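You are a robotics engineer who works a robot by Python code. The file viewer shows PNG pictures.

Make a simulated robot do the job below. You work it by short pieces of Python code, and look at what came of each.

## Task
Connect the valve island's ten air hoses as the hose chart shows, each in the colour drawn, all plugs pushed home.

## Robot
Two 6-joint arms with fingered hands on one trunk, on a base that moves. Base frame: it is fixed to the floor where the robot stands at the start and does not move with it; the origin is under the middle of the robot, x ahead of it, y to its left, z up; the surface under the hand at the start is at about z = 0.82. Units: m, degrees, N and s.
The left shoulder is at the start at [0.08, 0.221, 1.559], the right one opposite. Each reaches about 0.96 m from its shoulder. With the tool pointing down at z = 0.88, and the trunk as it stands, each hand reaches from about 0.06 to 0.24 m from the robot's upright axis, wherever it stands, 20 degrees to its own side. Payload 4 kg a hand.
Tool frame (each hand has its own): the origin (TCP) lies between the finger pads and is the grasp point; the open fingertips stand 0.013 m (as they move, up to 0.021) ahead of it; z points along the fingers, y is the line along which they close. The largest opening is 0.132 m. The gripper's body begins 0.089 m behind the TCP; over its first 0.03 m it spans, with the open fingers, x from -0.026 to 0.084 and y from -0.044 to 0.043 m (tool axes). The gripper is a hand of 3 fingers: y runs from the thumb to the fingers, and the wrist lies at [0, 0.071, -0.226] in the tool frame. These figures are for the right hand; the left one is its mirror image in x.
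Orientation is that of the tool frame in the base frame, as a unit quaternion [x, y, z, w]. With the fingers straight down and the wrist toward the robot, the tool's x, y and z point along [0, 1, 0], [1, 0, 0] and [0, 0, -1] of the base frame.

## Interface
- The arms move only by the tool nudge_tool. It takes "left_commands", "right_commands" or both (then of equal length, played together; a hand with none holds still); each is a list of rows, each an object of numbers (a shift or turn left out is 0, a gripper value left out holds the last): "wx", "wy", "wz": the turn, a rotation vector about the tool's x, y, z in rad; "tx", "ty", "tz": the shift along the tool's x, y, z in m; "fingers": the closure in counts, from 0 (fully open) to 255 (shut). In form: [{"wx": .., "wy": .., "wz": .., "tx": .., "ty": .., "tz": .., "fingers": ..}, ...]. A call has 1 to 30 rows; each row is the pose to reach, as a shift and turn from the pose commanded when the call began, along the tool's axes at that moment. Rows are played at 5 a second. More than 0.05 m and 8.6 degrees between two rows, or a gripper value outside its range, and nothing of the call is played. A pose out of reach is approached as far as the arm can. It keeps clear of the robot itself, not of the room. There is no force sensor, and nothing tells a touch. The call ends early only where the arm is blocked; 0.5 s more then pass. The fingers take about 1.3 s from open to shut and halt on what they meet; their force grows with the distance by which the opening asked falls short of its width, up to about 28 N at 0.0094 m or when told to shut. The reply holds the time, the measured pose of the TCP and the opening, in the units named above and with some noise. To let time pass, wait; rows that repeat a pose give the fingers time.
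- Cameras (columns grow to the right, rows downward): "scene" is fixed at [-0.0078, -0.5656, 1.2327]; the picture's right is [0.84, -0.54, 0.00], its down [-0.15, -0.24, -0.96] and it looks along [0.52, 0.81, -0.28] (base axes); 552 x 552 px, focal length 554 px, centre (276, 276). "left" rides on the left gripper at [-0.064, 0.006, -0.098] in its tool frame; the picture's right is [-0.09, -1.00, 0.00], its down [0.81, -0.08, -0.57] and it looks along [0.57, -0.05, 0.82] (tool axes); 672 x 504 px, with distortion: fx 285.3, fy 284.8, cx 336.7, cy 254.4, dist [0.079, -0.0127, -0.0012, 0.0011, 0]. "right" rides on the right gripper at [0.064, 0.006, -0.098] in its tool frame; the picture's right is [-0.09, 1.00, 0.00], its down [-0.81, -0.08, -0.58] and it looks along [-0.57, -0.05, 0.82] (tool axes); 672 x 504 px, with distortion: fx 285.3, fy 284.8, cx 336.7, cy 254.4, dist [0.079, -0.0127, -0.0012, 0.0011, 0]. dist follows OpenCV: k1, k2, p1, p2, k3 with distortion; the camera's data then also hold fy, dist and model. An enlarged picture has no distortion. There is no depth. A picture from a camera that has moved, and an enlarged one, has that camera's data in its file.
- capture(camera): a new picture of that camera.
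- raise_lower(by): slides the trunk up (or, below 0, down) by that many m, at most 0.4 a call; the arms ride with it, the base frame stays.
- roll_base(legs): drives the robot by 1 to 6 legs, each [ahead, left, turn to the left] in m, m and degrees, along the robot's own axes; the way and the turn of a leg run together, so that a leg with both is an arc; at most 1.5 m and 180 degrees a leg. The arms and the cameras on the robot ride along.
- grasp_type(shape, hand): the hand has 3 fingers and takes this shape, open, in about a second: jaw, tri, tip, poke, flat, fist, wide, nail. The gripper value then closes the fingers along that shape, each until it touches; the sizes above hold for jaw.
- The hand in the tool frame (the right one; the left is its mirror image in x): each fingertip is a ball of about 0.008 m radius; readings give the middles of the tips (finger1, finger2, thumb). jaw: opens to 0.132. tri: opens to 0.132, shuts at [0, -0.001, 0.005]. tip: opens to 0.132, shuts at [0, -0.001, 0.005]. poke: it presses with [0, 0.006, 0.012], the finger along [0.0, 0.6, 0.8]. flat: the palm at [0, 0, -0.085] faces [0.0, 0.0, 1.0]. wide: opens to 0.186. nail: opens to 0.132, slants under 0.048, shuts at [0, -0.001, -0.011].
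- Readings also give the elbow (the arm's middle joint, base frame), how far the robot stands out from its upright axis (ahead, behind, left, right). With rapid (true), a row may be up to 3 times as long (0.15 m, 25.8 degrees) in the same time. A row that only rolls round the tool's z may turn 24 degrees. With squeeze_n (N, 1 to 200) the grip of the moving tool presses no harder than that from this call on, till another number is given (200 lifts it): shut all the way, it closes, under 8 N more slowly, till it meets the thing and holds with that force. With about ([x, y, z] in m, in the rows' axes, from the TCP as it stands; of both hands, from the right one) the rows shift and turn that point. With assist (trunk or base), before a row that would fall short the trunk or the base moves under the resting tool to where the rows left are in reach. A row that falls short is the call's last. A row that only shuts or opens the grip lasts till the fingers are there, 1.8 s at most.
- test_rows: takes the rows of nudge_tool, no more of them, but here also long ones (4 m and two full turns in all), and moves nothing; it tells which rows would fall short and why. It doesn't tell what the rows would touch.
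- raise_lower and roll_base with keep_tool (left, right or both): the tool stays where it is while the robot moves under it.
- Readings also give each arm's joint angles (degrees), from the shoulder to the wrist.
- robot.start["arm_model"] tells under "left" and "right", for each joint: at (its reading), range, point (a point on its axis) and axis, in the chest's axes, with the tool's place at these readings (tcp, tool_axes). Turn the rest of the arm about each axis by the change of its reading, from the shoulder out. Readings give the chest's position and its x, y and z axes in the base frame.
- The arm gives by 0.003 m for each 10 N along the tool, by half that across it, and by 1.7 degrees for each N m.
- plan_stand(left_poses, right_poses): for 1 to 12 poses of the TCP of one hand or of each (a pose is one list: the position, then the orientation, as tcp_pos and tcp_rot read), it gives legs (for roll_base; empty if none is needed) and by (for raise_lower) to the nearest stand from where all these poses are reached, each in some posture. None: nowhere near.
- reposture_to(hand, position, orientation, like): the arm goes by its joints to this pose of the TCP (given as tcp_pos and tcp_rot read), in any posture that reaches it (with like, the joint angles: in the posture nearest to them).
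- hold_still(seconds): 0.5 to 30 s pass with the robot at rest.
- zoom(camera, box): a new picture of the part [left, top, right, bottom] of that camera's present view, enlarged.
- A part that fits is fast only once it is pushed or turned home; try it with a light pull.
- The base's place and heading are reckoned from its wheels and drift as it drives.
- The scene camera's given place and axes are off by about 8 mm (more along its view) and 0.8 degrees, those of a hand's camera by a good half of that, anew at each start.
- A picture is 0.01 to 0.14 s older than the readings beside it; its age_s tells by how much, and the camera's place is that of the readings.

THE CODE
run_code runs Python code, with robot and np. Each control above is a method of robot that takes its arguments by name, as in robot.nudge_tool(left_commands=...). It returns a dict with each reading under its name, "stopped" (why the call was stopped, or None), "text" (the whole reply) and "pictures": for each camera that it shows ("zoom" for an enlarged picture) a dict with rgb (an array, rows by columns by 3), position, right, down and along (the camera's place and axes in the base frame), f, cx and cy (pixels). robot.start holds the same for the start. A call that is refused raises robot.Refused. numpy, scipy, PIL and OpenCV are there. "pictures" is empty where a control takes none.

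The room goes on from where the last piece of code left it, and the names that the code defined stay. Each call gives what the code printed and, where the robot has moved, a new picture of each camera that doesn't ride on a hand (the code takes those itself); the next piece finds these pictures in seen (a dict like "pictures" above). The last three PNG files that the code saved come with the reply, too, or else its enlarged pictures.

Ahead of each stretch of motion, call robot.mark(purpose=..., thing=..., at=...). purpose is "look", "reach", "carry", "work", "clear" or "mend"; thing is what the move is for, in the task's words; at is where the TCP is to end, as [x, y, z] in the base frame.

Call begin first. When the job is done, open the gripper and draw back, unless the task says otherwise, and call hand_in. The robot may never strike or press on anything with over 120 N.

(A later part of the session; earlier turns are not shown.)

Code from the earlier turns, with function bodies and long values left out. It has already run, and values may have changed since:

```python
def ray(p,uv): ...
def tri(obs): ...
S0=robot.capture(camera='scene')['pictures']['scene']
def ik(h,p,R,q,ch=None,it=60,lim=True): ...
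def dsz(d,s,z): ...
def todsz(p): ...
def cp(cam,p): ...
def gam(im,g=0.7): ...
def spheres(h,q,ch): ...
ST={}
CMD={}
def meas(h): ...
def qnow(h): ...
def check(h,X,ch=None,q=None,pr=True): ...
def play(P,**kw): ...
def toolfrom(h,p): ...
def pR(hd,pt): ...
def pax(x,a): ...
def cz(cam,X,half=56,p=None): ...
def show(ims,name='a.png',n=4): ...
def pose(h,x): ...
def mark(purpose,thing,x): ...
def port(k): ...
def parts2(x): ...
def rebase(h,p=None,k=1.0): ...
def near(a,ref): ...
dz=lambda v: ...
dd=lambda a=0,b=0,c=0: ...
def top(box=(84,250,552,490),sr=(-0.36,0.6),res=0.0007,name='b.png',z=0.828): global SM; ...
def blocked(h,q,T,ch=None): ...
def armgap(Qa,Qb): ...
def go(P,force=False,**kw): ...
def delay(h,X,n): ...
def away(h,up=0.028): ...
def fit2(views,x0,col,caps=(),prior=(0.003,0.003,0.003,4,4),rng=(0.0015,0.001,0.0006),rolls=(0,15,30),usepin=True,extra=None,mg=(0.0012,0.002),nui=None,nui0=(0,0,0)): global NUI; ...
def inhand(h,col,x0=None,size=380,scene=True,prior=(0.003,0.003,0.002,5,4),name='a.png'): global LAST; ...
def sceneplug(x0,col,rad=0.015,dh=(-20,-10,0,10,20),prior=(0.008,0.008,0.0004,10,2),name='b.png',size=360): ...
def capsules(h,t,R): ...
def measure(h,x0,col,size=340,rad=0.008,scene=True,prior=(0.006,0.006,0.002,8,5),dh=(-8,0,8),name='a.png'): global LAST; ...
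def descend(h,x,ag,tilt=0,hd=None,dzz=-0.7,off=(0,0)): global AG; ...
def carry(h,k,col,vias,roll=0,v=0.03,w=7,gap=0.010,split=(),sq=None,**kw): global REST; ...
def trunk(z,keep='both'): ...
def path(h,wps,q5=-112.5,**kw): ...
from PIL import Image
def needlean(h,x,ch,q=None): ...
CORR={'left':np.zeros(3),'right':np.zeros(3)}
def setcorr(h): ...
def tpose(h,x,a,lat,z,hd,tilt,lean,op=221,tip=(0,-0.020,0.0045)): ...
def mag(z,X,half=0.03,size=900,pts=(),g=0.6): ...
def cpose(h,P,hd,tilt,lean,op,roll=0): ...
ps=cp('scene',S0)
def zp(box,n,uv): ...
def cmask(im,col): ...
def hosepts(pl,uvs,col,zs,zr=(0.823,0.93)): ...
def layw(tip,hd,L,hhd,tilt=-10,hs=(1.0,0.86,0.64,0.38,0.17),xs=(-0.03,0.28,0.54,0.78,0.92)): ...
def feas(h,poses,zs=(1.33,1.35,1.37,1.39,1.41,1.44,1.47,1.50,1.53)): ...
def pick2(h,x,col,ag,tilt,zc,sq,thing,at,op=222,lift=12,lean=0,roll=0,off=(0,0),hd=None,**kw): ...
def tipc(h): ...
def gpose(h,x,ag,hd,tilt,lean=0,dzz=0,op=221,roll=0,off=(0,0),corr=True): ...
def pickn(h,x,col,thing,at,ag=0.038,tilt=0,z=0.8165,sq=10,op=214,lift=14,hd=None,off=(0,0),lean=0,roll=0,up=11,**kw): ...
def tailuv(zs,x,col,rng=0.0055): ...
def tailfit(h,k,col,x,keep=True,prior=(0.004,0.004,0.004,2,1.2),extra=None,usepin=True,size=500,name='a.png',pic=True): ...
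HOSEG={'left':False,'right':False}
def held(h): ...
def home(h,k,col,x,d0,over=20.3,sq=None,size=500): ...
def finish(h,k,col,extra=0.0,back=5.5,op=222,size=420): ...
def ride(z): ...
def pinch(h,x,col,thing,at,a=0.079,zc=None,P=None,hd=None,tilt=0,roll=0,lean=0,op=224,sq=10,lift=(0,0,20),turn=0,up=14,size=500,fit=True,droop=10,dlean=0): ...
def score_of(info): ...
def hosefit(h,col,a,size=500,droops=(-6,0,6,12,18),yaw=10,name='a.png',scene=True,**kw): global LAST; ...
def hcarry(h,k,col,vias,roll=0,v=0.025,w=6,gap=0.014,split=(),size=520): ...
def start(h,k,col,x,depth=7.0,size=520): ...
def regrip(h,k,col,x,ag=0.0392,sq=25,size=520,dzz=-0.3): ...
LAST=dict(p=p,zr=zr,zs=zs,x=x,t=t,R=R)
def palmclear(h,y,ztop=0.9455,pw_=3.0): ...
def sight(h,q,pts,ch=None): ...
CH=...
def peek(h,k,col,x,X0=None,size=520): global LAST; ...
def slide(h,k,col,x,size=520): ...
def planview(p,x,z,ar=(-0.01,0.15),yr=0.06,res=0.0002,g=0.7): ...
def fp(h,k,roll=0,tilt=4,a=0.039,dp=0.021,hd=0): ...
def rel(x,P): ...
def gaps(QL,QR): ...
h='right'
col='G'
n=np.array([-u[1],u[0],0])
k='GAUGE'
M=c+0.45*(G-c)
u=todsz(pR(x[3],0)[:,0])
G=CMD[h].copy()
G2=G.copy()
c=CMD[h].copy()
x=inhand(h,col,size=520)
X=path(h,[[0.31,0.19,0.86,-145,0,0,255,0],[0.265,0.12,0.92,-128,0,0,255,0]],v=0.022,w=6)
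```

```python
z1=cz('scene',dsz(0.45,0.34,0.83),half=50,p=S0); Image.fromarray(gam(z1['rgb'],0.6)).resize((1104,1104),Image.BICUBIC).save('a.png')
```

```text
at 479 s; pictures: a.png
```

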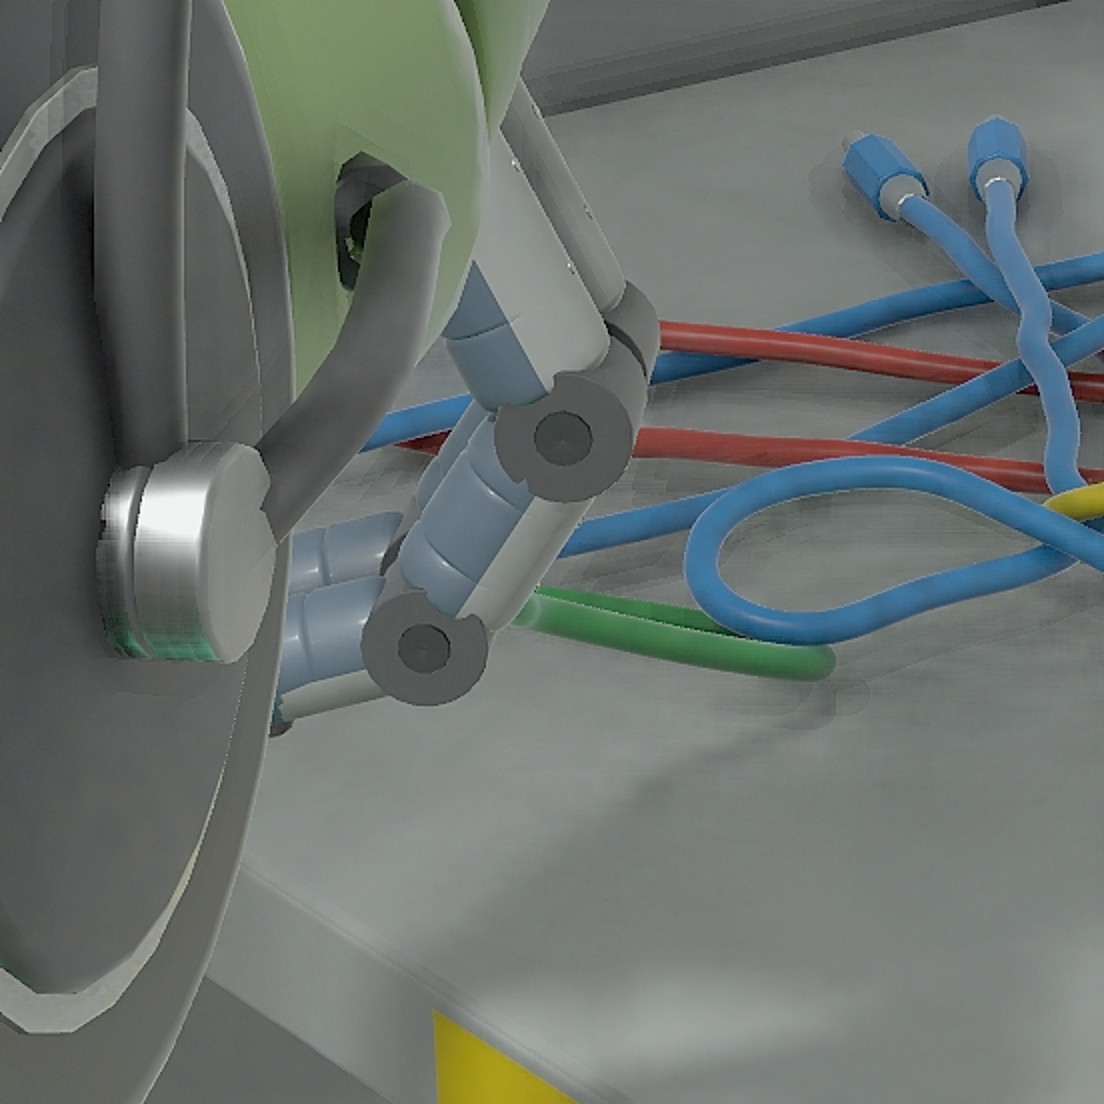

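```python
W=[[0.31,0.09,1.02,-95,0,0,255,0],[0.42,0.06,1.18,-50,0,0,255,0],[0.56,0.02,1.36,-10,0,0,255,0]]
X=path(h,W,v=0.03,w=7); print(X[:,7].round(0)); b,Q=check(h,X); print(Q[::3].round(0),gaps(qnow('left')[None],Q).min(),robot.start['chest_pos'] if 'chest_pos' in robot.start else [k_ for k_ in robot.start if 'chest' in k_])
```

```text
[ 3.  9. 16. 22. 29. 35. 42. 47. 52. 56. 61. 65. 70. 74. 78. 82. 85. 85. 85. 84. 82. 79. 76. 72. 68. 66. 65.]
right 27 rows; unreachable [] margin 2@14 clear 0.194@0 q end [ -39.   30.  136.  -77. -112.  -84.] max dq 13.0
[[ -42.  -12.  121.   40. -110.   93.]
 [ -53.  -18.  131.   23. -105.   85.]
 [ -66.  -23.  135.    2.  -98.   83.]
 [ -72.  -23.  138.  -15. -105.   72.]
 [ -75.  -21.  139.  -33. -112.   55.]
 [ -72.  -18.  138.  -53. -113.   33.]
 [ -62.  -10.  140.  -67. -113.   -0.]
 [ -52.    5.  142.  -75. -113.  -39.]
 [ -41.   24.  138.  -77. -113.  -75.]] 0.11 ['chest position', 'chest axes']
at 479 s; pictures: none, as the robot has not moved
```

```python
go({h:X}); print(ST[h+'_fingertips'],held(h))
Image.fromarray(gam(robot.capture(camera=h)['pictures'][h]['rgb'],0.8)).save('a.png')
top(sr=(-0.36,0.6),name='b.png')
```

```text
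right 27 rows; unreachable [] margin 2@14 clear 0.194@0 q end [ -39.   30.  136.  -77. -112.  -84.] max dq 13.0
[[0.0122, 0.0024, -0.012], [-0.0115, 0.0021, -0.0122], [0.0006, -0.0042, -0.014]] False
at 491 s; pictures: scene, a.png, b.png
```

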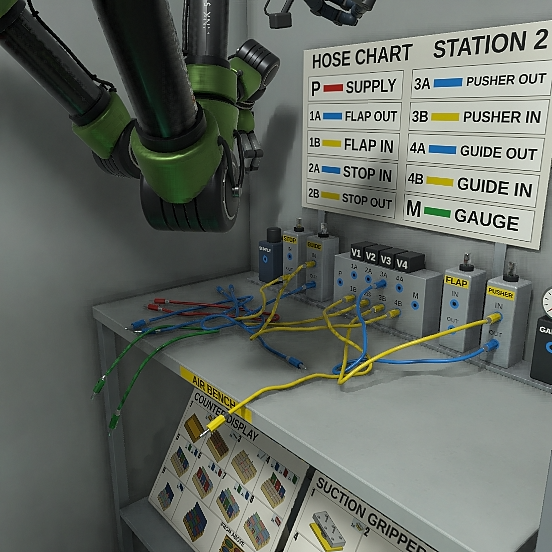

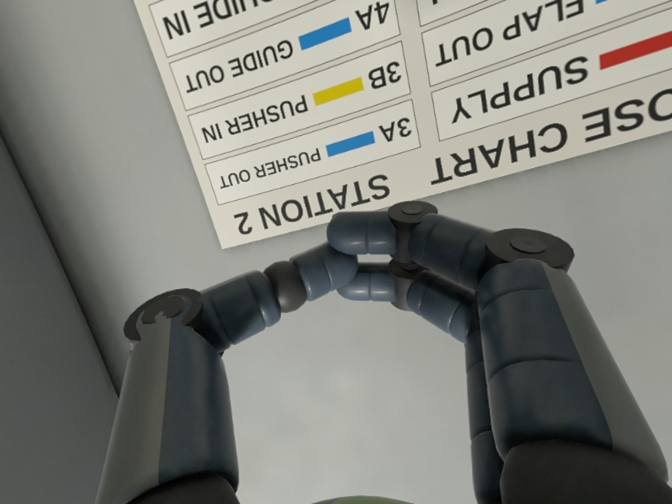

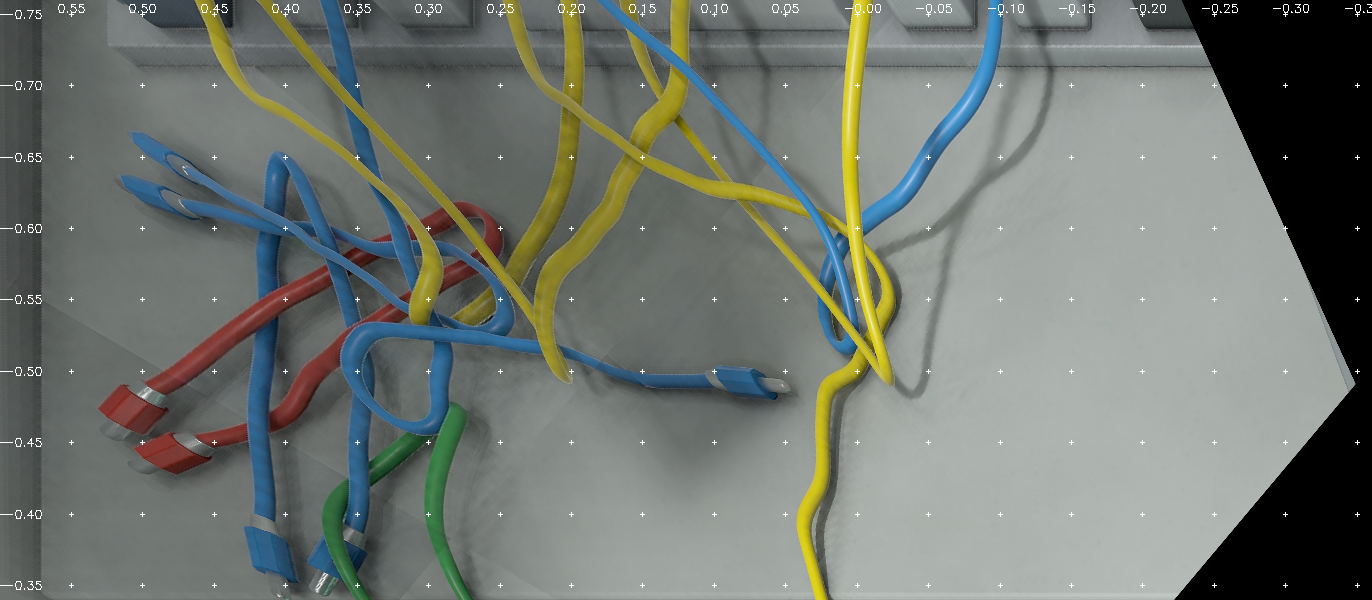

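```python
z1=cz('scene',dsz(0.41,0.31,0.83),half=50,p=S0); Image.fromarray(gam(z1['rgb'],0.6)).resize((1104,1104),Image.BICUBIC).save('a.png')
yr=np.r_[0.415,0.285,0.885,-178,0,0,208,0]
X=path(h,[[0.46,0.08,1.15,-60,0,0,208,0],[0.42,0.22,0.97,-140,0,0,208,0],yr]); b,Q=check(h,X); print(gaps(qnow('left')[None],Q).min(),X[:,7].round(0))
```

```text
right 28 rows; unreachable [] margin 2@6 clear 0.149@27 q end [-46.  13.  86.  29. -71. 132.] max dq 14.0
0.02 [69. 76. 83. 84. 81. 80. 80. 79. 77. 74. 71. 67. 62. 58. 53. 49. 44. 40. 35. 31. 26. 22. 17. 12.  8.  3.  1.  0.]
at 493 s; pictures: a.png
```

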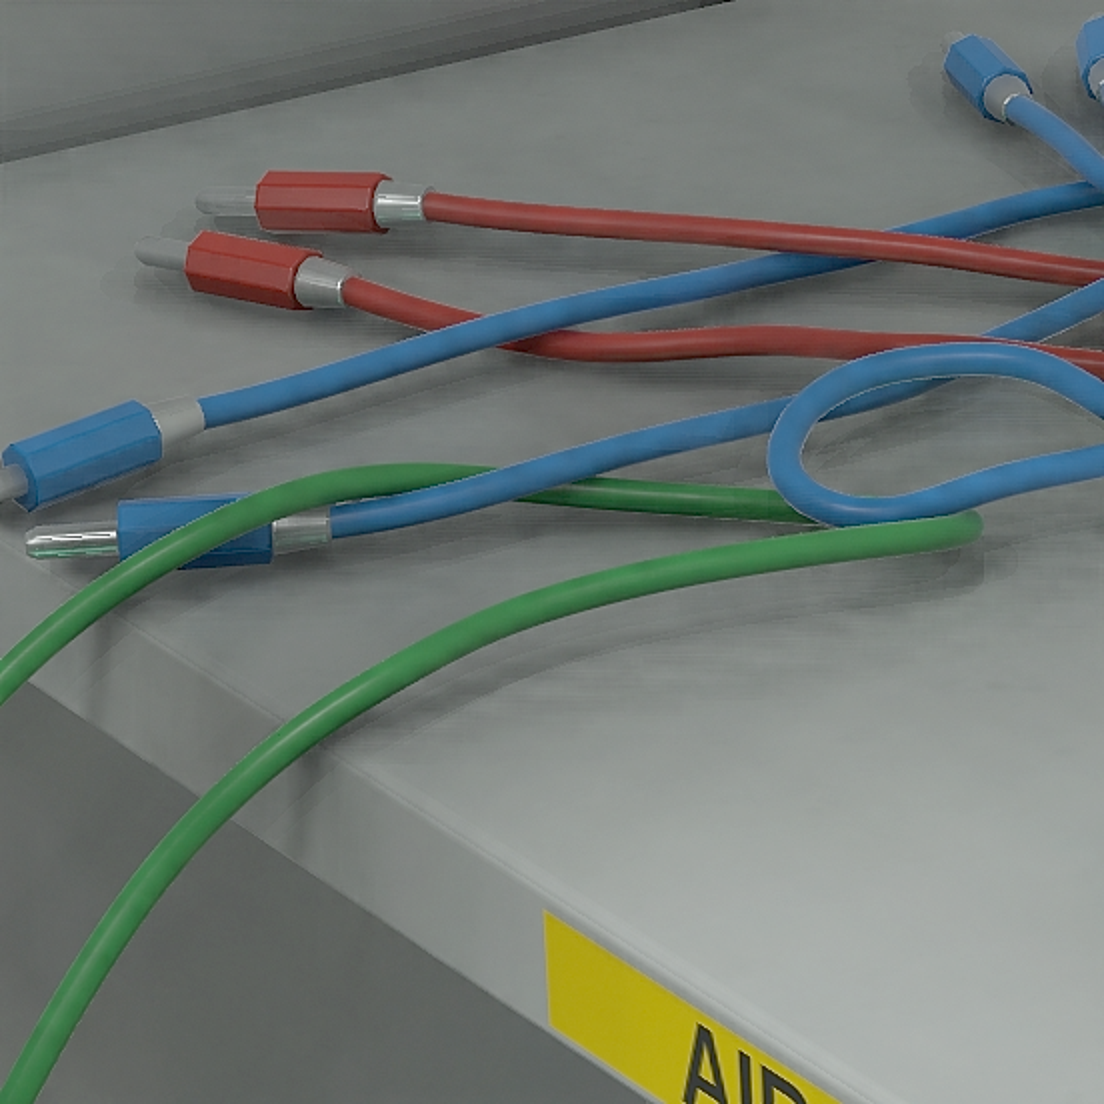

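```python
print(gaps(qnow('left')[None],Q))
def nearest(ql,qr):
    A=spheres('left',ql,CH)[3:];B=spheres('right',qr,CH)[3:]
    m=min((np.linalg.norm(a[0]-b[0])-a[1]-b[1],i,j) for i,a in enumerate(A) for j,b in enumerate(B)); print(m,todsz(A[m[1]][0]).round(3),A[m[1]][1],todsz(B[m[2]][0]).round(3),B[m[2]][1])
g=gaps(qnow('left')[None],Q); nearest(qnow('left'),Q[g.argmin()]); nearest(qnow('left'),Q[-1])
```

```text
[0.17 0.16 0.14 0.13 0.12 0.11 0.1  0.1  0.1  0.09 0.09 0.07 0.06 0.05 0.04 0.04 0.03 0.03 0.03 0.03 0.03 0.03 0.02 0.02 0.03 0.03 0.02 0.02]
(np.float64(0.0241625474948666), 3, 11) [0.349 0.35  1.174] 0.08 [0.379 0.218 1.11 ] 0.045
(np.float64(0.022234879946427796), 3, 10) [0.349 0.35  1.174] 0.08 [0.416 0.214 1.111] 0.062
at 493 s; pictures: none, as the robot has not moved
```

```python
G0=np.r_[0.42,0.29,0.825,-178,0,0,255,0]; qr,_=ik('right',*pose('right',G0),Q[-1],CH)
W=[[0.44,0.27,0.90,-178,0,0,255,0],[0.47,0.21,1.05,-165,0,0,255,0],[0.52,0.08,1.18,-125,0,0,255,0],[0.60,-0.18,1.18,-55,0,0,255,0]]
XW=path('right',W,start=G0,q=qr,v=0.03,w=7); b,QW=check('right',XW,q=qr); print(XW[:,7].round(0))
for w in ([0.56,0.50,1.0,0],[0.50,0.50,0.98,0],[0.56,0.50,1.0,40],[0.5,0.5,1.0,70],[0.62,0.5,0.98,30]):
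    XL=path('left',[np.r_[w,0,0,208,0]]); b,QL=check('left',XL); print(w,XL[-1,7].round(0),gaps(QL,Q).min(),gaps(QL[-1:],QW).min())
```

```text
right 29 rows; unreachable [] margin 3@26 clear 0.101@0 q end [   3.    9.  134.  -22. -111.  -39.] max dq 9.0
[ 0.  0.  0.  0.  2.  7. 12. 18. 24. 29. 34. 39. 43. 48. 52. 56. 60. 64. 66. 68. 70. 71. 71. 71. 70. 68. 65. 64. 63.]
left 5 rows; unreachable [] margin 6@0 clear 0.052@4 q end [  13.   19.   98.  -40. -102. -117.] max dq 6.0
[0.56, 0.5, 1.0, 0] 0.0 0.06 0.07
left 7 rows; unreachable [] margin 5@0 clear 0.052@6 q end [  15.    9.  107.  -39. -101. -119.] max dq 6.0
[0.5, 0.5, 0.98, 0] 0.0 0.07 0.08
left 8 rows; unreachable [] margin 2@7 clear 0.056@7 q end [  17.   14.  104.  -33. -113.  -76.] max dq 7.0
[0.56, 0.5, 1.0, 40] 21.0 0.08 0.09
left 12 rows; unreachable [] margin 2@5 clear 0.060@11 q end [  27.   -0.  121.  -11. -113.  -47.] max dq 7.0
[0.5, 0.5, 1.0, 70] 40.0 0.1 0.11
left 6 rows; unreachable [] margin 2@5 clear 0.054@5 q end [  12.   32.   73.  -41. -113.  -86.] max dq 7.0
[0.62, 0.5, 0.98, 30] 0.0 0.04 0.06
at 493 s; pictures: none, as the robot has not moved
```

```python
XL=path('left',[[0.53,0.50,1.0,15,0,0,208,0]],v=0.02)
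mark('mend','green hose',yr); go({'left':XL,'right':X})
p=robot.capture(camera=h)['pictures'][h]; pl=cp(h,p); Image.fromarray(gam(p['rgb'],0.7)).save('a.png')
zs=cz('scene',dsz(0.41,0.29,0.835),half=46,p=S0); Image.fromarray(gam(zs['rgb'],0.6)).save('b.png')
```

```text
left 11 rows; unreachable [] margin 3@6 clear 0.053@10 q end [  14.   17.  100.  -44. -111. -108.] max dq 2.0
right 28 rows; unreachable [] margin 2@6 clear 0.149@27 q end [-46.  13.  86.  29. -71. 132.] max dq 14.0
arm gap 0.067
at 500 s; pictures: scene, a.png, b.png
```

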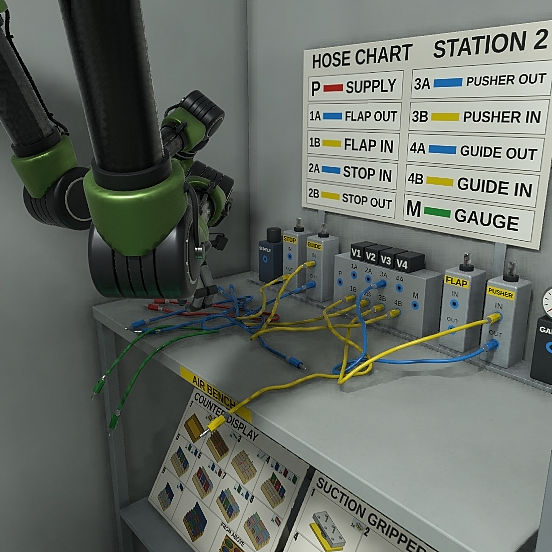

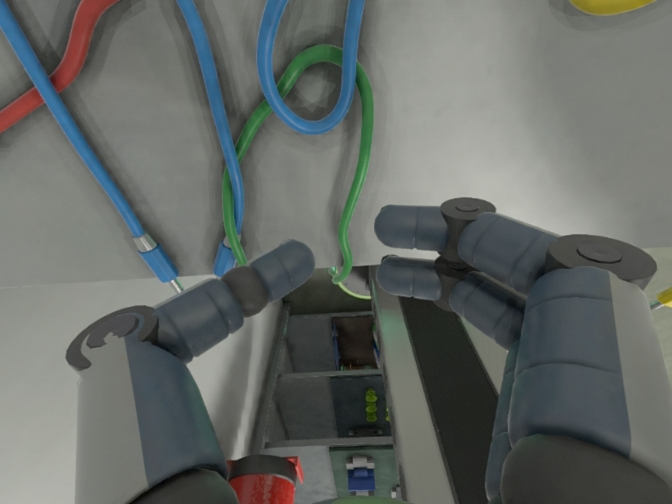

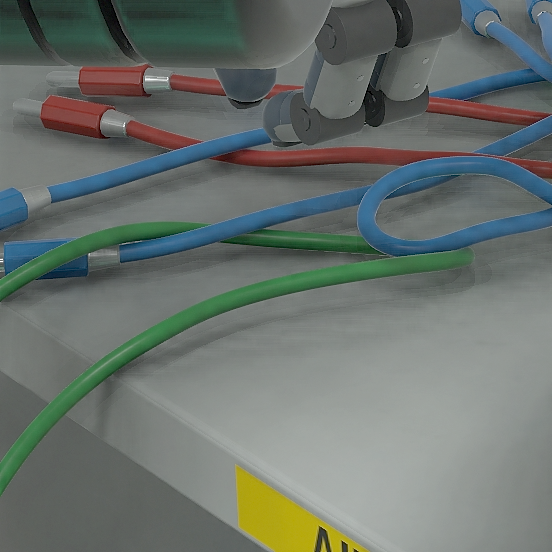

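```python
o=hosepts(pl,[(325,53),(360,75),(368,110),(366,140),(361,170),(353,198),(346,225),(290,80),(255,120)],'G',zs)
o=hosepts(pl,[(312,127),(345,105),(350,60),(275,100),(232,160),(238,220)],'B',zs)
t,R=toolfrom(h,p); print(((todsz(t)-CMD[h][:3])*1000).round(1),((todsz(meas(h)[0])-CMD[h][:3])*1000).round(1))
```

```text
(np.int64(325), np.int64(53)) [([0.4754, 0.2894, 0.8235], 'dia 8.2')]
(np.int64(362), np.int64(80)) [([0.4645, 0.2733, 0.8315], 'dia 5.3')]
(np.int64(368), np.int64(110)) [([0.4527, 0.2709, 0.834], 'dia 5.6')]
(np.int64(366), np.int64(140)) [([0.4398, 0.2721, 0.8355], 'dia 5.6')]
(np.int64(361), np.int64(170)) [([0.4254, 0.275, 0.8365], 'dia 5.8'), ([0.4284, 0.2756, 0.8455], 'dia 5.4')]
(np.int64(353), np.int64(198)) [([0.4099, 0.2798, 0.836], 'dia 5.4'), ([0.4153, 0.2802, 0.8485], 'dia 4.9')]
(np.int64(344), np.int64(224)) [([0.3921, 0.2859, 0.833], 'dia 5.6'), ([0.4016, 0.2858, 0.8505], 'dia 5.0')]
(np.int64(288), np.int64(79)) []
(np.int64(255), np.int64(120)) [([0.4509, 0.328, 0.824], 'dia 7.1')]
(np.int64(312), np.int64(127)) [([0.4488, 0.2977, 0.841], 'dia 6.5'), ([0.4503, 0.297, 0.849], 'dia 6.1')]
(np.int64(343), np.int64(104)) [([0.4562, 0.2826, 0.835], 'dia 6.4'), ([0.4592, 0.2829, 0.858], 'dia 5.4')]
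(np.int64(349), np.int64(60)) [([0.4723, 0.279, 0.8345], 'dia 6.8'), ([0.4728, 0.2799, 0.8595], 'dia 5.7'), ([0.4733, 0.2808, 0.8835], 'dia 4.6')]
(np.int64(275), np.int64(100)) [([0.4597, 0.3146, 0.831], 'dia 7.2'), ([0.4608, 0.3124, 0.8425], 'dia 6.6')]
(np.int64(231), np.int64(158)) [([0.4348, 0.3435, 0.8305], 'dia 7.0')]
(np.int64(238), np.int64(220)) [([0.3971, 0.3512, 0.828], 'dia 5.6'), ([0.4141, 0.3367, 0.8625], 'dia 4.3')]
[-2.3  0.8 -0.2] [-1.3  0.4 -0.6]
at 500 s; pictures: none, as the robot has not moved
```

```python
CORR[h]=CMD[h][:3]-0.5*(todsz(t)+todsz(meas(h)[0]))
P=np.array([0.4255,0.275,0.8365]); G=gpose(h,np.r_[P,-194,0],0,-194,0,0,-2.0,op=222); U=G+dz(16)
X=path(h,[U,G],v=0.016,w=6,auto=False); X[:,6]=np.minimum(208+5*(1+np.arange(len(X))),222); G2=G.copy(); G2[6]=255
mark('mend','green hose',G); go({h:np.vstack([X,G2])},squeeze_n=10); HOSEG[h]=True; print(ST[h+'_fingertips'])
E=G2+dd(-12,-35,30); E[3]=-188
go({h:path(h,[G2+dd(-2,-3,8),E],v=0.014,w=5,auto=False)}); print(ST[h+'_fingertips'])
def pinchview(h,name='a.png',half=0.05):
    p=robot.capture(camera=h)['pictures'][h]; t,R=toolfrom(h,p); C=t+R@tipc(h); zs=cz('scene',C,half=46,p=S0); zr=cz(h,C,half=56,p=p)
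    show([mag(zs,C,half,600),mag(zr,C,0.022,600)],name); Image.fromarray(gam(p['rgb'],0.7)).save('b.png')
pinchview(h)
```

```text
right 8 rows; unreachable [] margin 28@3 clear 0.087@6 q end [-46.  12.  78.  23. -56. 143.] max dq 4.0
arm gap 0.072
[[0.0124, 0.008, -0.0088], [-0.0122, 0.0076, -0.0091], [-0.0002, -0.0109, -0.0099]]
right 6 rows; unreachable [] margin 29@1 clear 0.092@0 q end [-43.   7.  89.  27. -65. 136.] max dq 3.0
[[0.0118, 0.0085, -0.0103], [-0.012, 0.008, -0.0105], [0.0004, -0.0092, -0.0111]]
at 505 s; pictures: scene, a.png, b.png
```

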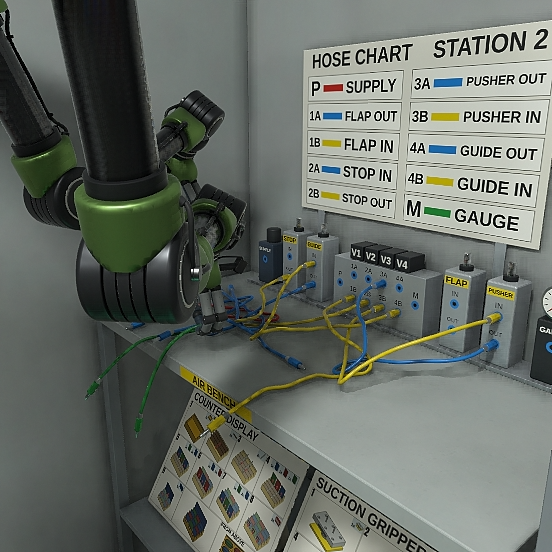

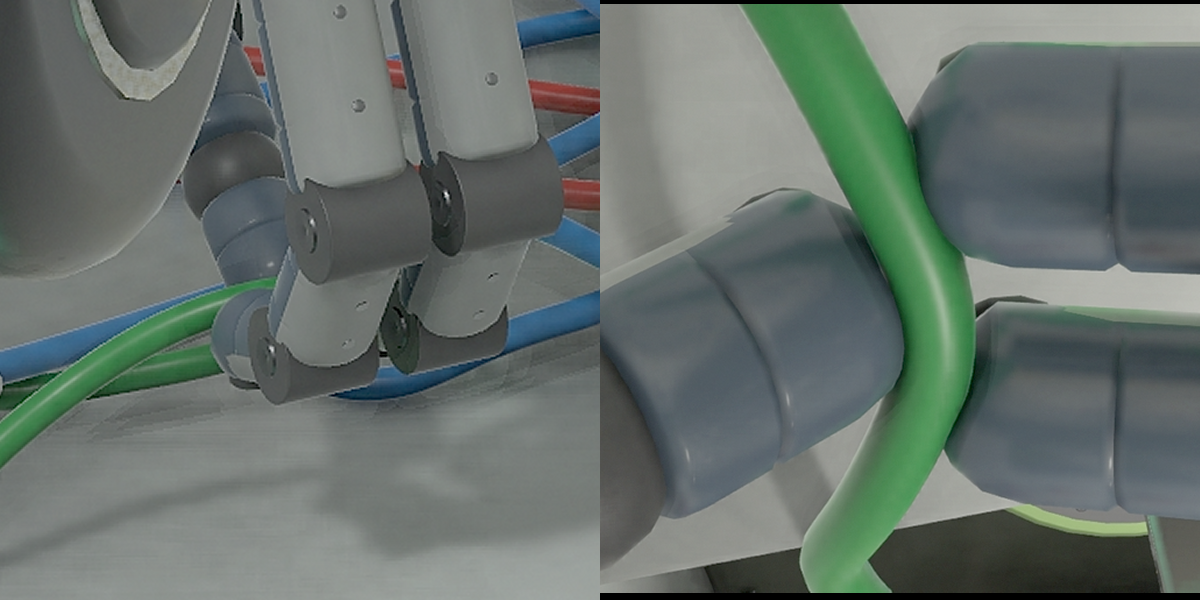

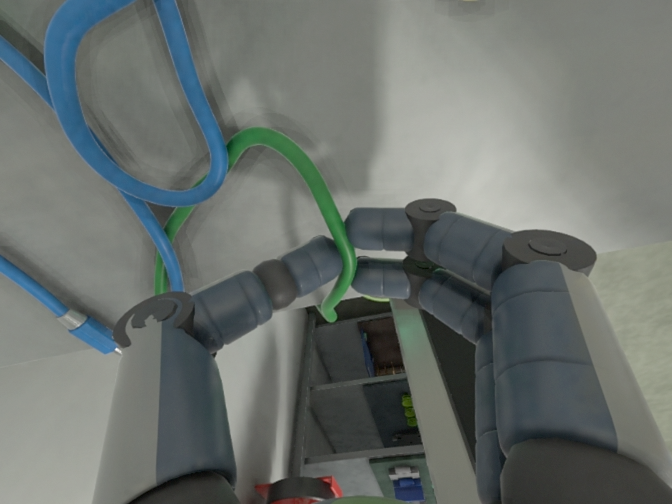

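```python
mark('mend','green hose',[0.45,0.10,1.06])
X=path(h,[[0.405,0.18,0.90,-180,0,0,255,0],[0.42,0.11,0.99,-168,0,0,255,0]],v=0.022,w=6); print(X[:,7].round(0)); go({h:X}); print(ST[h+'_fingertips'])
Image.fromarray(gam(robot.capture(camera=h)['pictures'][h]['rgb'],0.7)).save('a.png')
z1=cz('scene',dsz(0.42,0.28,0.85),half=70,p=S0); Image.fromarray(gam(z1['rgb'],0.6)).resize((828,828),Image.BICUBIC).save('b.png')
```

```text
[0. 0. 0. 0. 0. 0. 0. 0. 0. 0. 0.]
right 11 rows; unreachable [] margin 10@10 clear 0.122@0 q end [ -26.    4.  116.   40. -105.  120.] max dq 4.0
[[0.0118, 0.0085, -0.0103], [-0.012, 0.008, -0.0105], [0.0004, -0.0092, -0.0111]]
at 509 s; pictures: scene, a.png, b.png
```

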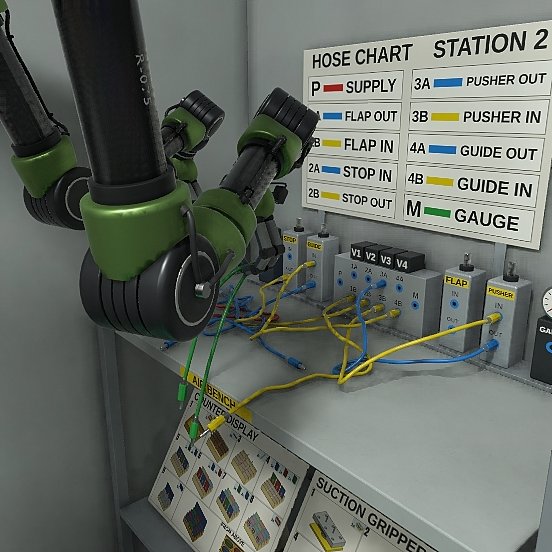

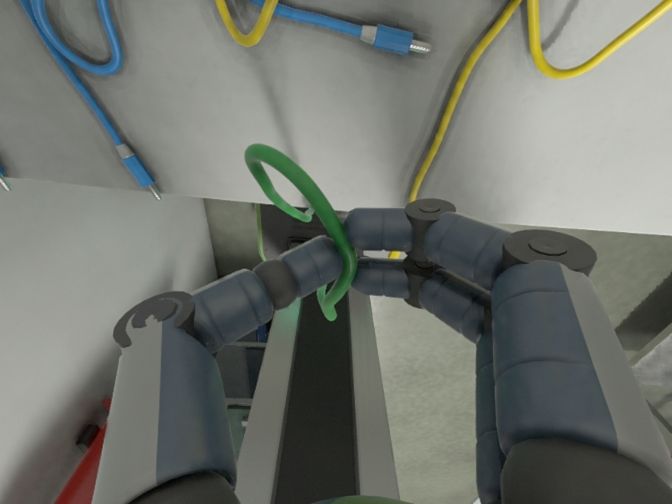

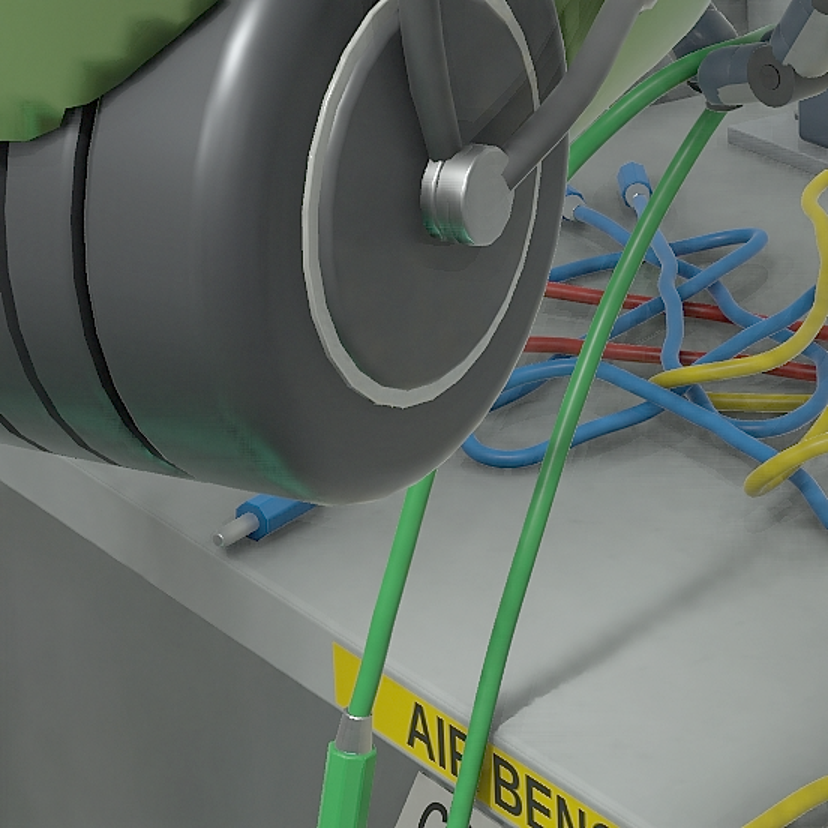

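```python
W=[[0.44,0.09,1.12,-155,0,0,255,0],[0.48,0.03,1.21,-128,0,0,255,0],[0.54,-0.10,1.23,-85,0,0,255,0],[0.59,-0.21,1.21,-48,0,0,255,0]]
X=path(h,W,v=0.026,w=6.5); print(X[:,7].round(0)); mark('carry','green hose',[0.41,-0.11,0.83]); go({h:X}); print(ST[h+'_fingertips'])
Image.fromarray(gam(robot.capture(camera=h)['pictures'][h]['rgb'],0.7)).save('a.png')
```

```text
[ 3.  9. 15. 21. 27. 32. 38. 43. 48. 52. 57. 61. 65. 68. 71. 73. 75. 77. 78. 78. 78. 77. 75. 73. 70. 67. 65. 64.]
right 28 rows; unreachable [9, 10, 11, 12, 13, 14, 15, 16, 17, 18, 19, 20, 21] margin 3@25 clear 0.142@27 q end [   7.   10.  137.  -23. -111.  -50.] max dq 8.0
Traceback (most recent call last):
  File "code280", line 2, in <module>
    X=path(h,W,v=0.026,w=6.5); print(X[:,7].round(0)); mark('carry','green hose',[0.41,-0.11,0.83]); go({h:X}); print(ST[h+'_fingertips'])
                                                                                                     ~~^^^^^^^
  File "code82", line 11, in go
    b,QQ[h]=check(h,X); assert force or not b
                               ^^^^^^^^^^^^^^
AssertionError
at 509 s; pictures: none, as the robot has not moved
```

```python
W=[[0.48,0.10,1.10,-158,0,0,255,0],[0.545,0.05,1.20,-130,0,0,255,0],[0.59,-0.08,1.22,-88,0,0,255,0],[0.61,-0.21,1.21,-48,0,0,255,0]]
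X=path(h,W,v=0.026,w=6.5); print(X[:,7].round(0)); b,Q=check(h,X); print(Q[::3].round(0))
if not b:
    go({h:X}); print(ST[h+'_fingertips'])
    Image.fromarray(gam(robot.capture(camera=h)['pictures'][h]['rgb'],0.7)).save('a.png')
```

```text
[ 3.  9. 15. 21. 26. 32. 38. 43. 47. 52. 56. 60. 64. 67. 70. 72. 74. 75. 75. 75. 74. 73. 71. 69. 66. 64. 63.]
right 27 rows; unreachable [] margin 3@24 clear 0.142@26 q end [   6.   13.  133.  -24. -111.  -50.] max dq 8.0
[[ -26.    3.  118.   39. -103.  118.]
 [ -28.    3.  128.   31. -103.  110.]
 [ -29.    5.  134.   24. -105.   95.]
 [ -27.    9.  138.   18. -111.   76.]
 [ -24.    8.  139.   10. -112.   55.]
 [ -18.    7.  140.    2. -111.   31.]
 [ -10.    6.  140.   -6. -111.    6.]
 [  -2.    8.  138.  -14. -112.  -18.]
 [   4.   12.  135.  -22. -112.  -42.]]
right 27 rows; unreachable [] margin 3@24 clear 0.142@26 q end [   6.   13.  133.  -24. -111.  -50.] max dq 8.0
[[0.0122, 0.0079, -0.0113], [-0.0124, 0.0067, -0.0101], [-0.0004, -0.0088, -0.0121]]
at 517 s; pictures: scene, a.png
```

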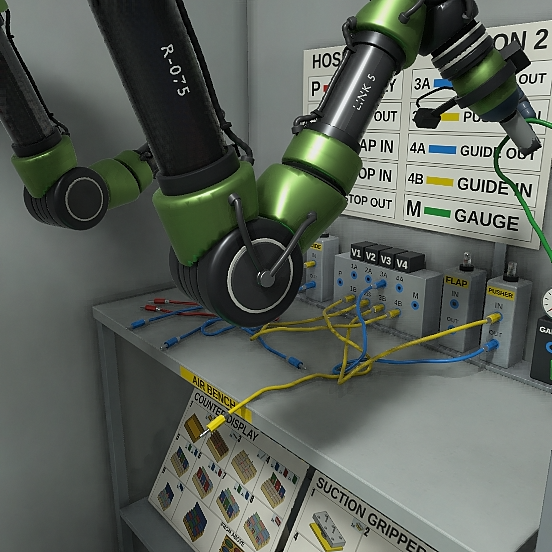

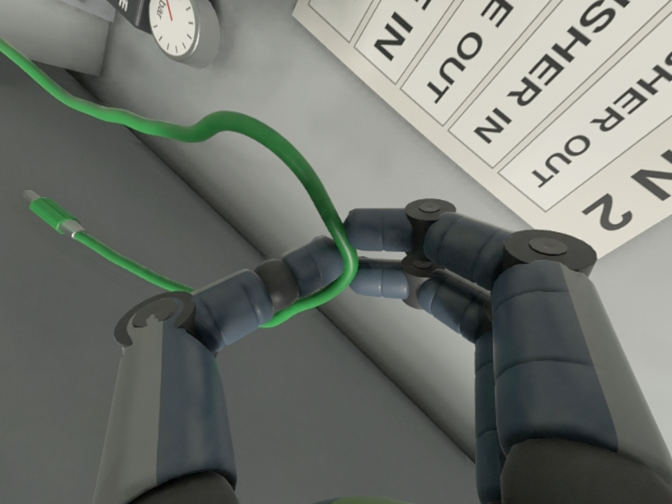

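```python
print(CMD,ST[h+'_fingertips'],h)
p=robot.capture(camera=h)['pictures'][h]; pl=cp(h,p); sc=robot.capture(camera='scene')['pictures']['scene']
Image.fromarray(gam(p['rgb'],0.7)).save('a.png'); Image.fromarray(gam(sc['rgb'],0.8)).resize((828,828),Image.BICUBIC).save('b.png')
t,R=toolfrom(h,p); print(todsz(t),todsz(pl['position']))
o,v=ray(pl,(26,191)); o2,v2=ray(pl,(76,232))
# plug length 51.7 mm seen nearly side-on
ang=np.arccos(v@v2); r_=0.0517/ang
for f in (0.7,0.85,1.0): print(f,todsz(o+v*r_*f).round(3))
for uv in ((0,42),(100,112),(200,132)):
    o,v=ray(pl,uv); print(uv,[todsz(o+v*r).round(3).tolist() for r in (0.15,0.2,0.25)])
```

```text
{'left': array([  0.53,   0.5 ,   1.  ,  15.  ,   0.  ,   0.  , 208.  ,   0.  ]), 'right': array([  0.61  ,  -0.21  ,   1.21  , -48.    ,   0.    ,   0.    , 255.    ,  63.1696])} [[0.0122, 0.0079, -0.0113], [-0.0124, 0.0067, -0.0101], [-0.0004, -0.0088, -0.0121]] right
[ 0.6088 -0.211   1.2111] [ 0.5    -0.1617  1.2225]
0.7 [ 0.62  -0.357  1.02 ]
0.85 [ 0.646 -0.399  0.977]
1.0 [ 0.671 -0.441  0.933]
(0, 42) [[0.563, -0.221, 1.1], [0.584, -0.241, 1.059], [0.605, -0.261, 1.018]]
(100, 112) [[0.58, -0.229, 1.115], [0.607, -0.251, 1.08], [0.634, -0.274, 1.044]]
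(200, 132) [[0.606, -0.22, 1.133], [0.641, -0.239, 1.104], [0.676, -0.259, 1.074]]
at 521 s; pictures: a.png, b.png
```

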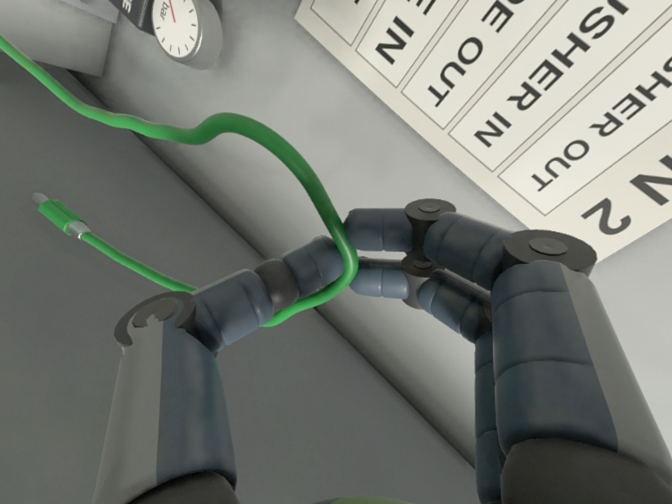

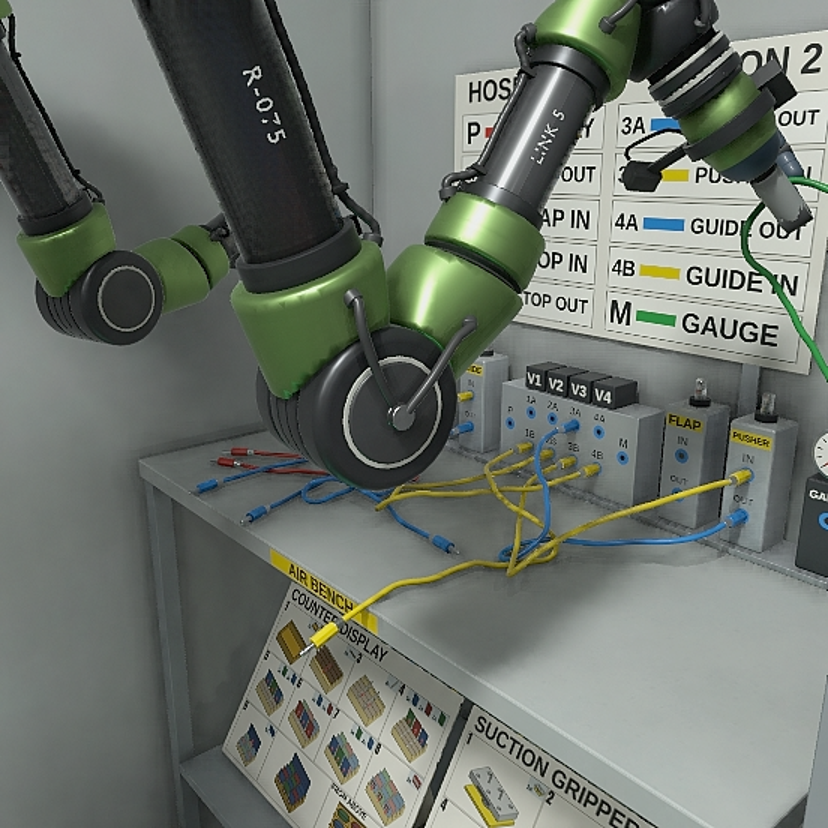

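```python
X=path(h,[[0.55,-0.17,1.17,-22,0,0,255,0],[0.50,-0.15,1.12,5,0,0,255,0]],v=0.018,w=5); print(X[:,7].round(0)); b,Q=check(h,X); print(Q[-1])
if not b:
    go({h:X}); print(ST[h+'_fingertips'])
    Image.fromarray(gam(robot.capture(camera=h)['pictures'][h]['rgb'],0.7)).save('a.png')
```

```text
[65. 63. 60. 58. 56. 53. 50. 47. 45. 41. 38. 35. 32. 29. 26. 24. 23.]
right 17 rows; unreachable [] margin 2@13 clear 0.142@0 q end [  -8.    6.  136.  -47. -112. -109.] max dq 4.0
[  -7.7936    5.5746  136.218   -47.377  -111.9483 -109.1557]
right 17 rows; unreachable [] margin 2@13 clear 0.142@0 q end [  -8.    6.  136.  -47. -112. -109.] max dq 4.0
[[0.0122, 0.0079, -0.0113], [-0.0121, 0.0082, -0.0088], [0.0001, -0.0081, -0.0123]]
at 529 s; pictures: scene, a.png
```

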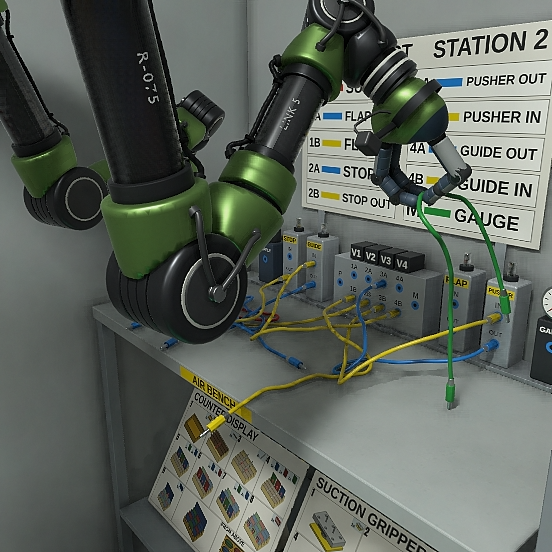

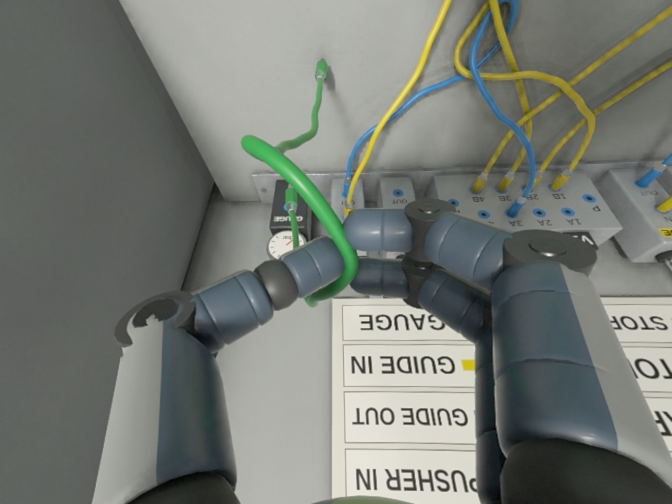

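```python
p=robot.capture(camera=h)['pictures'][h]; pl=cp(h,p)
for a_,b_ in (((322,61),(450,408)),((290,187),(507,320))):
    A,e=tri([(pl,a_),(ps,b_)]); print(todsz(A).round(3),np.round(e,4))
X=path(h,[[0.44,-0.125,1.085,6,0,0,255,0],[0.405,-0.11,1.02,8,0,0,255,0],[0.395,-0.105,0.95,8,0,0,255,0]],v=0.02,w=5); print(X[:,7].round(0))
go({h:X}); print(ST[h+'_fingertips'])
Image.fromarray(gam(robot.capture(camera=h)['pictures'][h]['rgb'],0.7)).save('a.png')
```

```text
[ 0.57  -0.169  0.822] [0.0006 0.0006]
[ 0.634 -0.206  0.954] [0.0016 0.0016]
[25. 23. 23. 22. 20. 18. 16. 13. 11.  8.  5.  3.  2.]
right 13 rows; unreachable [] margin 2@2 clear 0.198@0 q end [ -17.  -11.  124.  -44. -112.  -98.] max dq 4.0
[[0.0122, 0.0079, -0.0113], [-0.0117, 0.0087, -0.0101], [0.0001, -0.0081, -0.0123]]
at 534 s; pictures: scene, a.png
```

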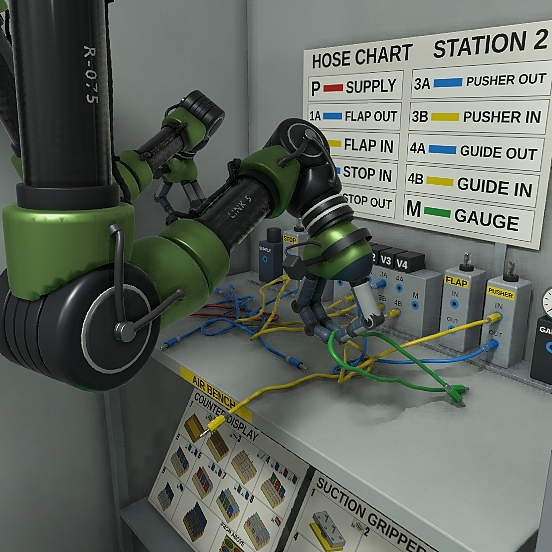

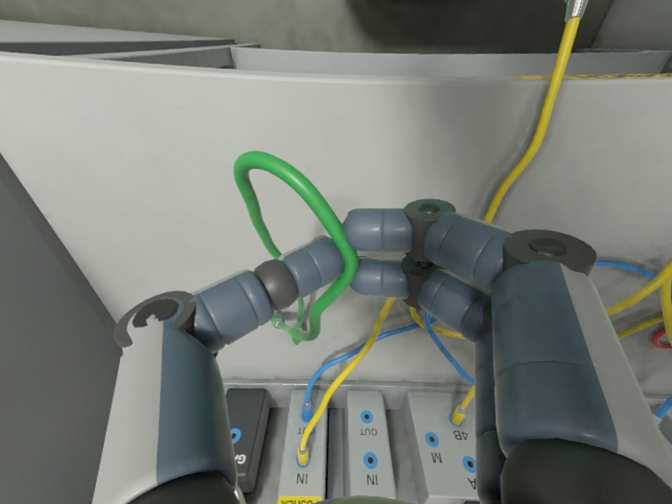

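```python
X=path(h,[[0.40,-0.10,0.89,-3,0,0,255,0],[0.405,-0.095,0.845,-10,0,0,255,0],[0.407,-0.095,0.824,-12,0,0,255,0]],v=0.016,w=5)
go({h:X}); print(ST[h+'_fingertips'])
Image.fromarray(gam(robot.capture(camera=h)['pictures'][h]['rgb'],0.7)).save('a.png')
z1=cz('scene',dsz(0.55,-0.19,0.83),half=70,p=S0); Image.fromarray(gam(z1['rgb'],0.8)).resize((828,828),Image.BICUBIC).save('b.png')
```

```text
right 10 rows; unreachable [] margin 2@4 clear 0.088@9 q end [ -16.   -6.   98.  -37. -110.  -69.] max dq 4.0
[[0.0122, 0.0079, -0.0113], [-0.0117, 0.0087, -0.0101], [0.0001, -0.0081, -0.0123]]
at 537 s; pictures: scene, a.png, b.png
```

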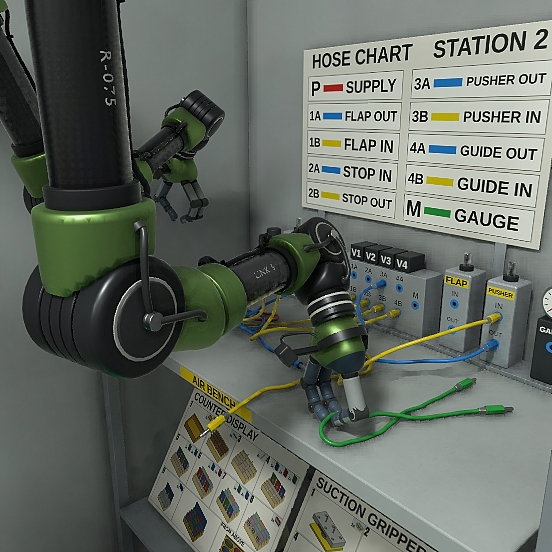

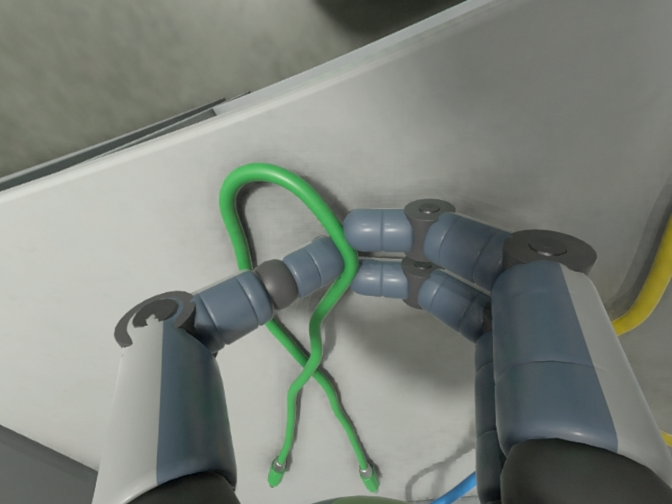

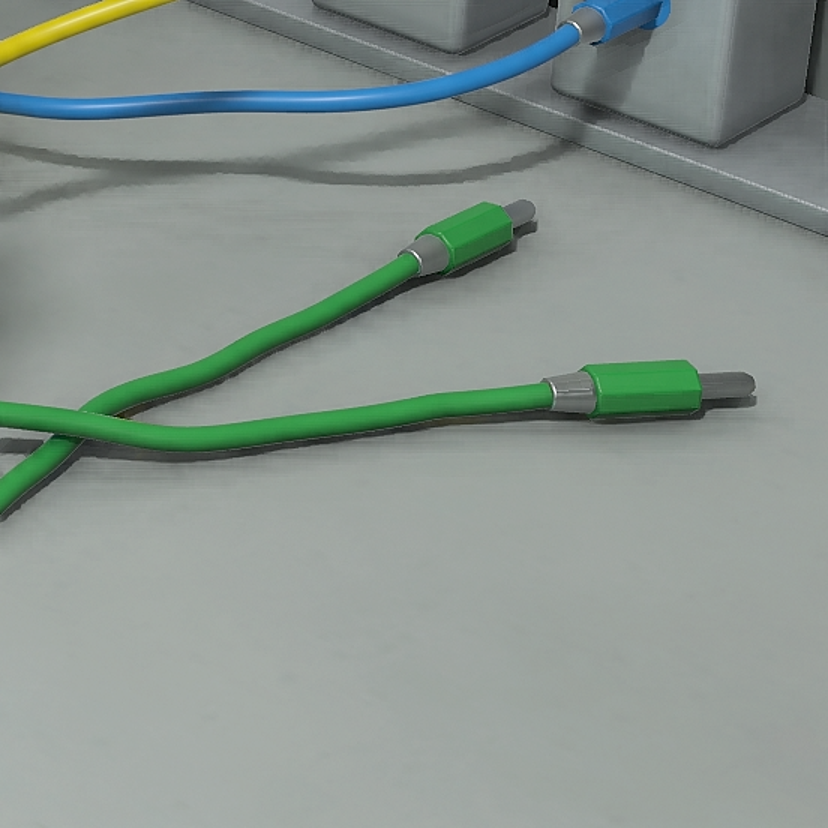

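```python
O=CMD[h].copy(); O[6]=212; mark('clear','green hose',O+dz(30)); play({h:np.array([O])}); HOSEG[h]=False
xG=sceneplug([0.61,-0.245,0.8284,-40,0],'G',prior=(0.01,0.01,0.0004,12,2),name='b.png',size=400,rad=0.03)
g=pax(xG,0.04); k='M'; yr=np.r_[g[:2]-0.012*np.array([np.cos(np.radians(xG[3])),np.sin(np.radians(xG[3]))]),0.862,xG[3],0,0,208,0]
X=path(h,[O+dd(4,0,28),[0.5,-0.16,0.875,-28,0,0,208,0],yr]); print(X[:,7].round(0)); check(h,X)
feas(h,[np.r_[g[:2],0.8165,xG[3],0,0,208,0],fp(h,'M')],zs=(1.39,1.41,1.43,1.45,1.47))
```

```text
[  0.6274  -0.2325   0.8278 -39.0404  -1.2089  32.8254] sp41/44 sb79/94 sf18/18 sh2/10 sd [0.7 0.4 0.4 0.5 0.3]
[1. 4. 5. 6. 6. 4. 2. 1.]
right 8 rows; unreachable [] margin 2@5 clear 0.097@7 q end [   2.   25.   66.  -34. -112.  -60.] max dq 10.0
1.39  63/ -113 |  36/  -95
1.41  59/ -110 |  28/  -91
1.43  55/ -107 |    --    
1.45  49/ -103 |    --    
1.47  42/  -99 |    --
at 538 s; pictures: scene, b.png
```

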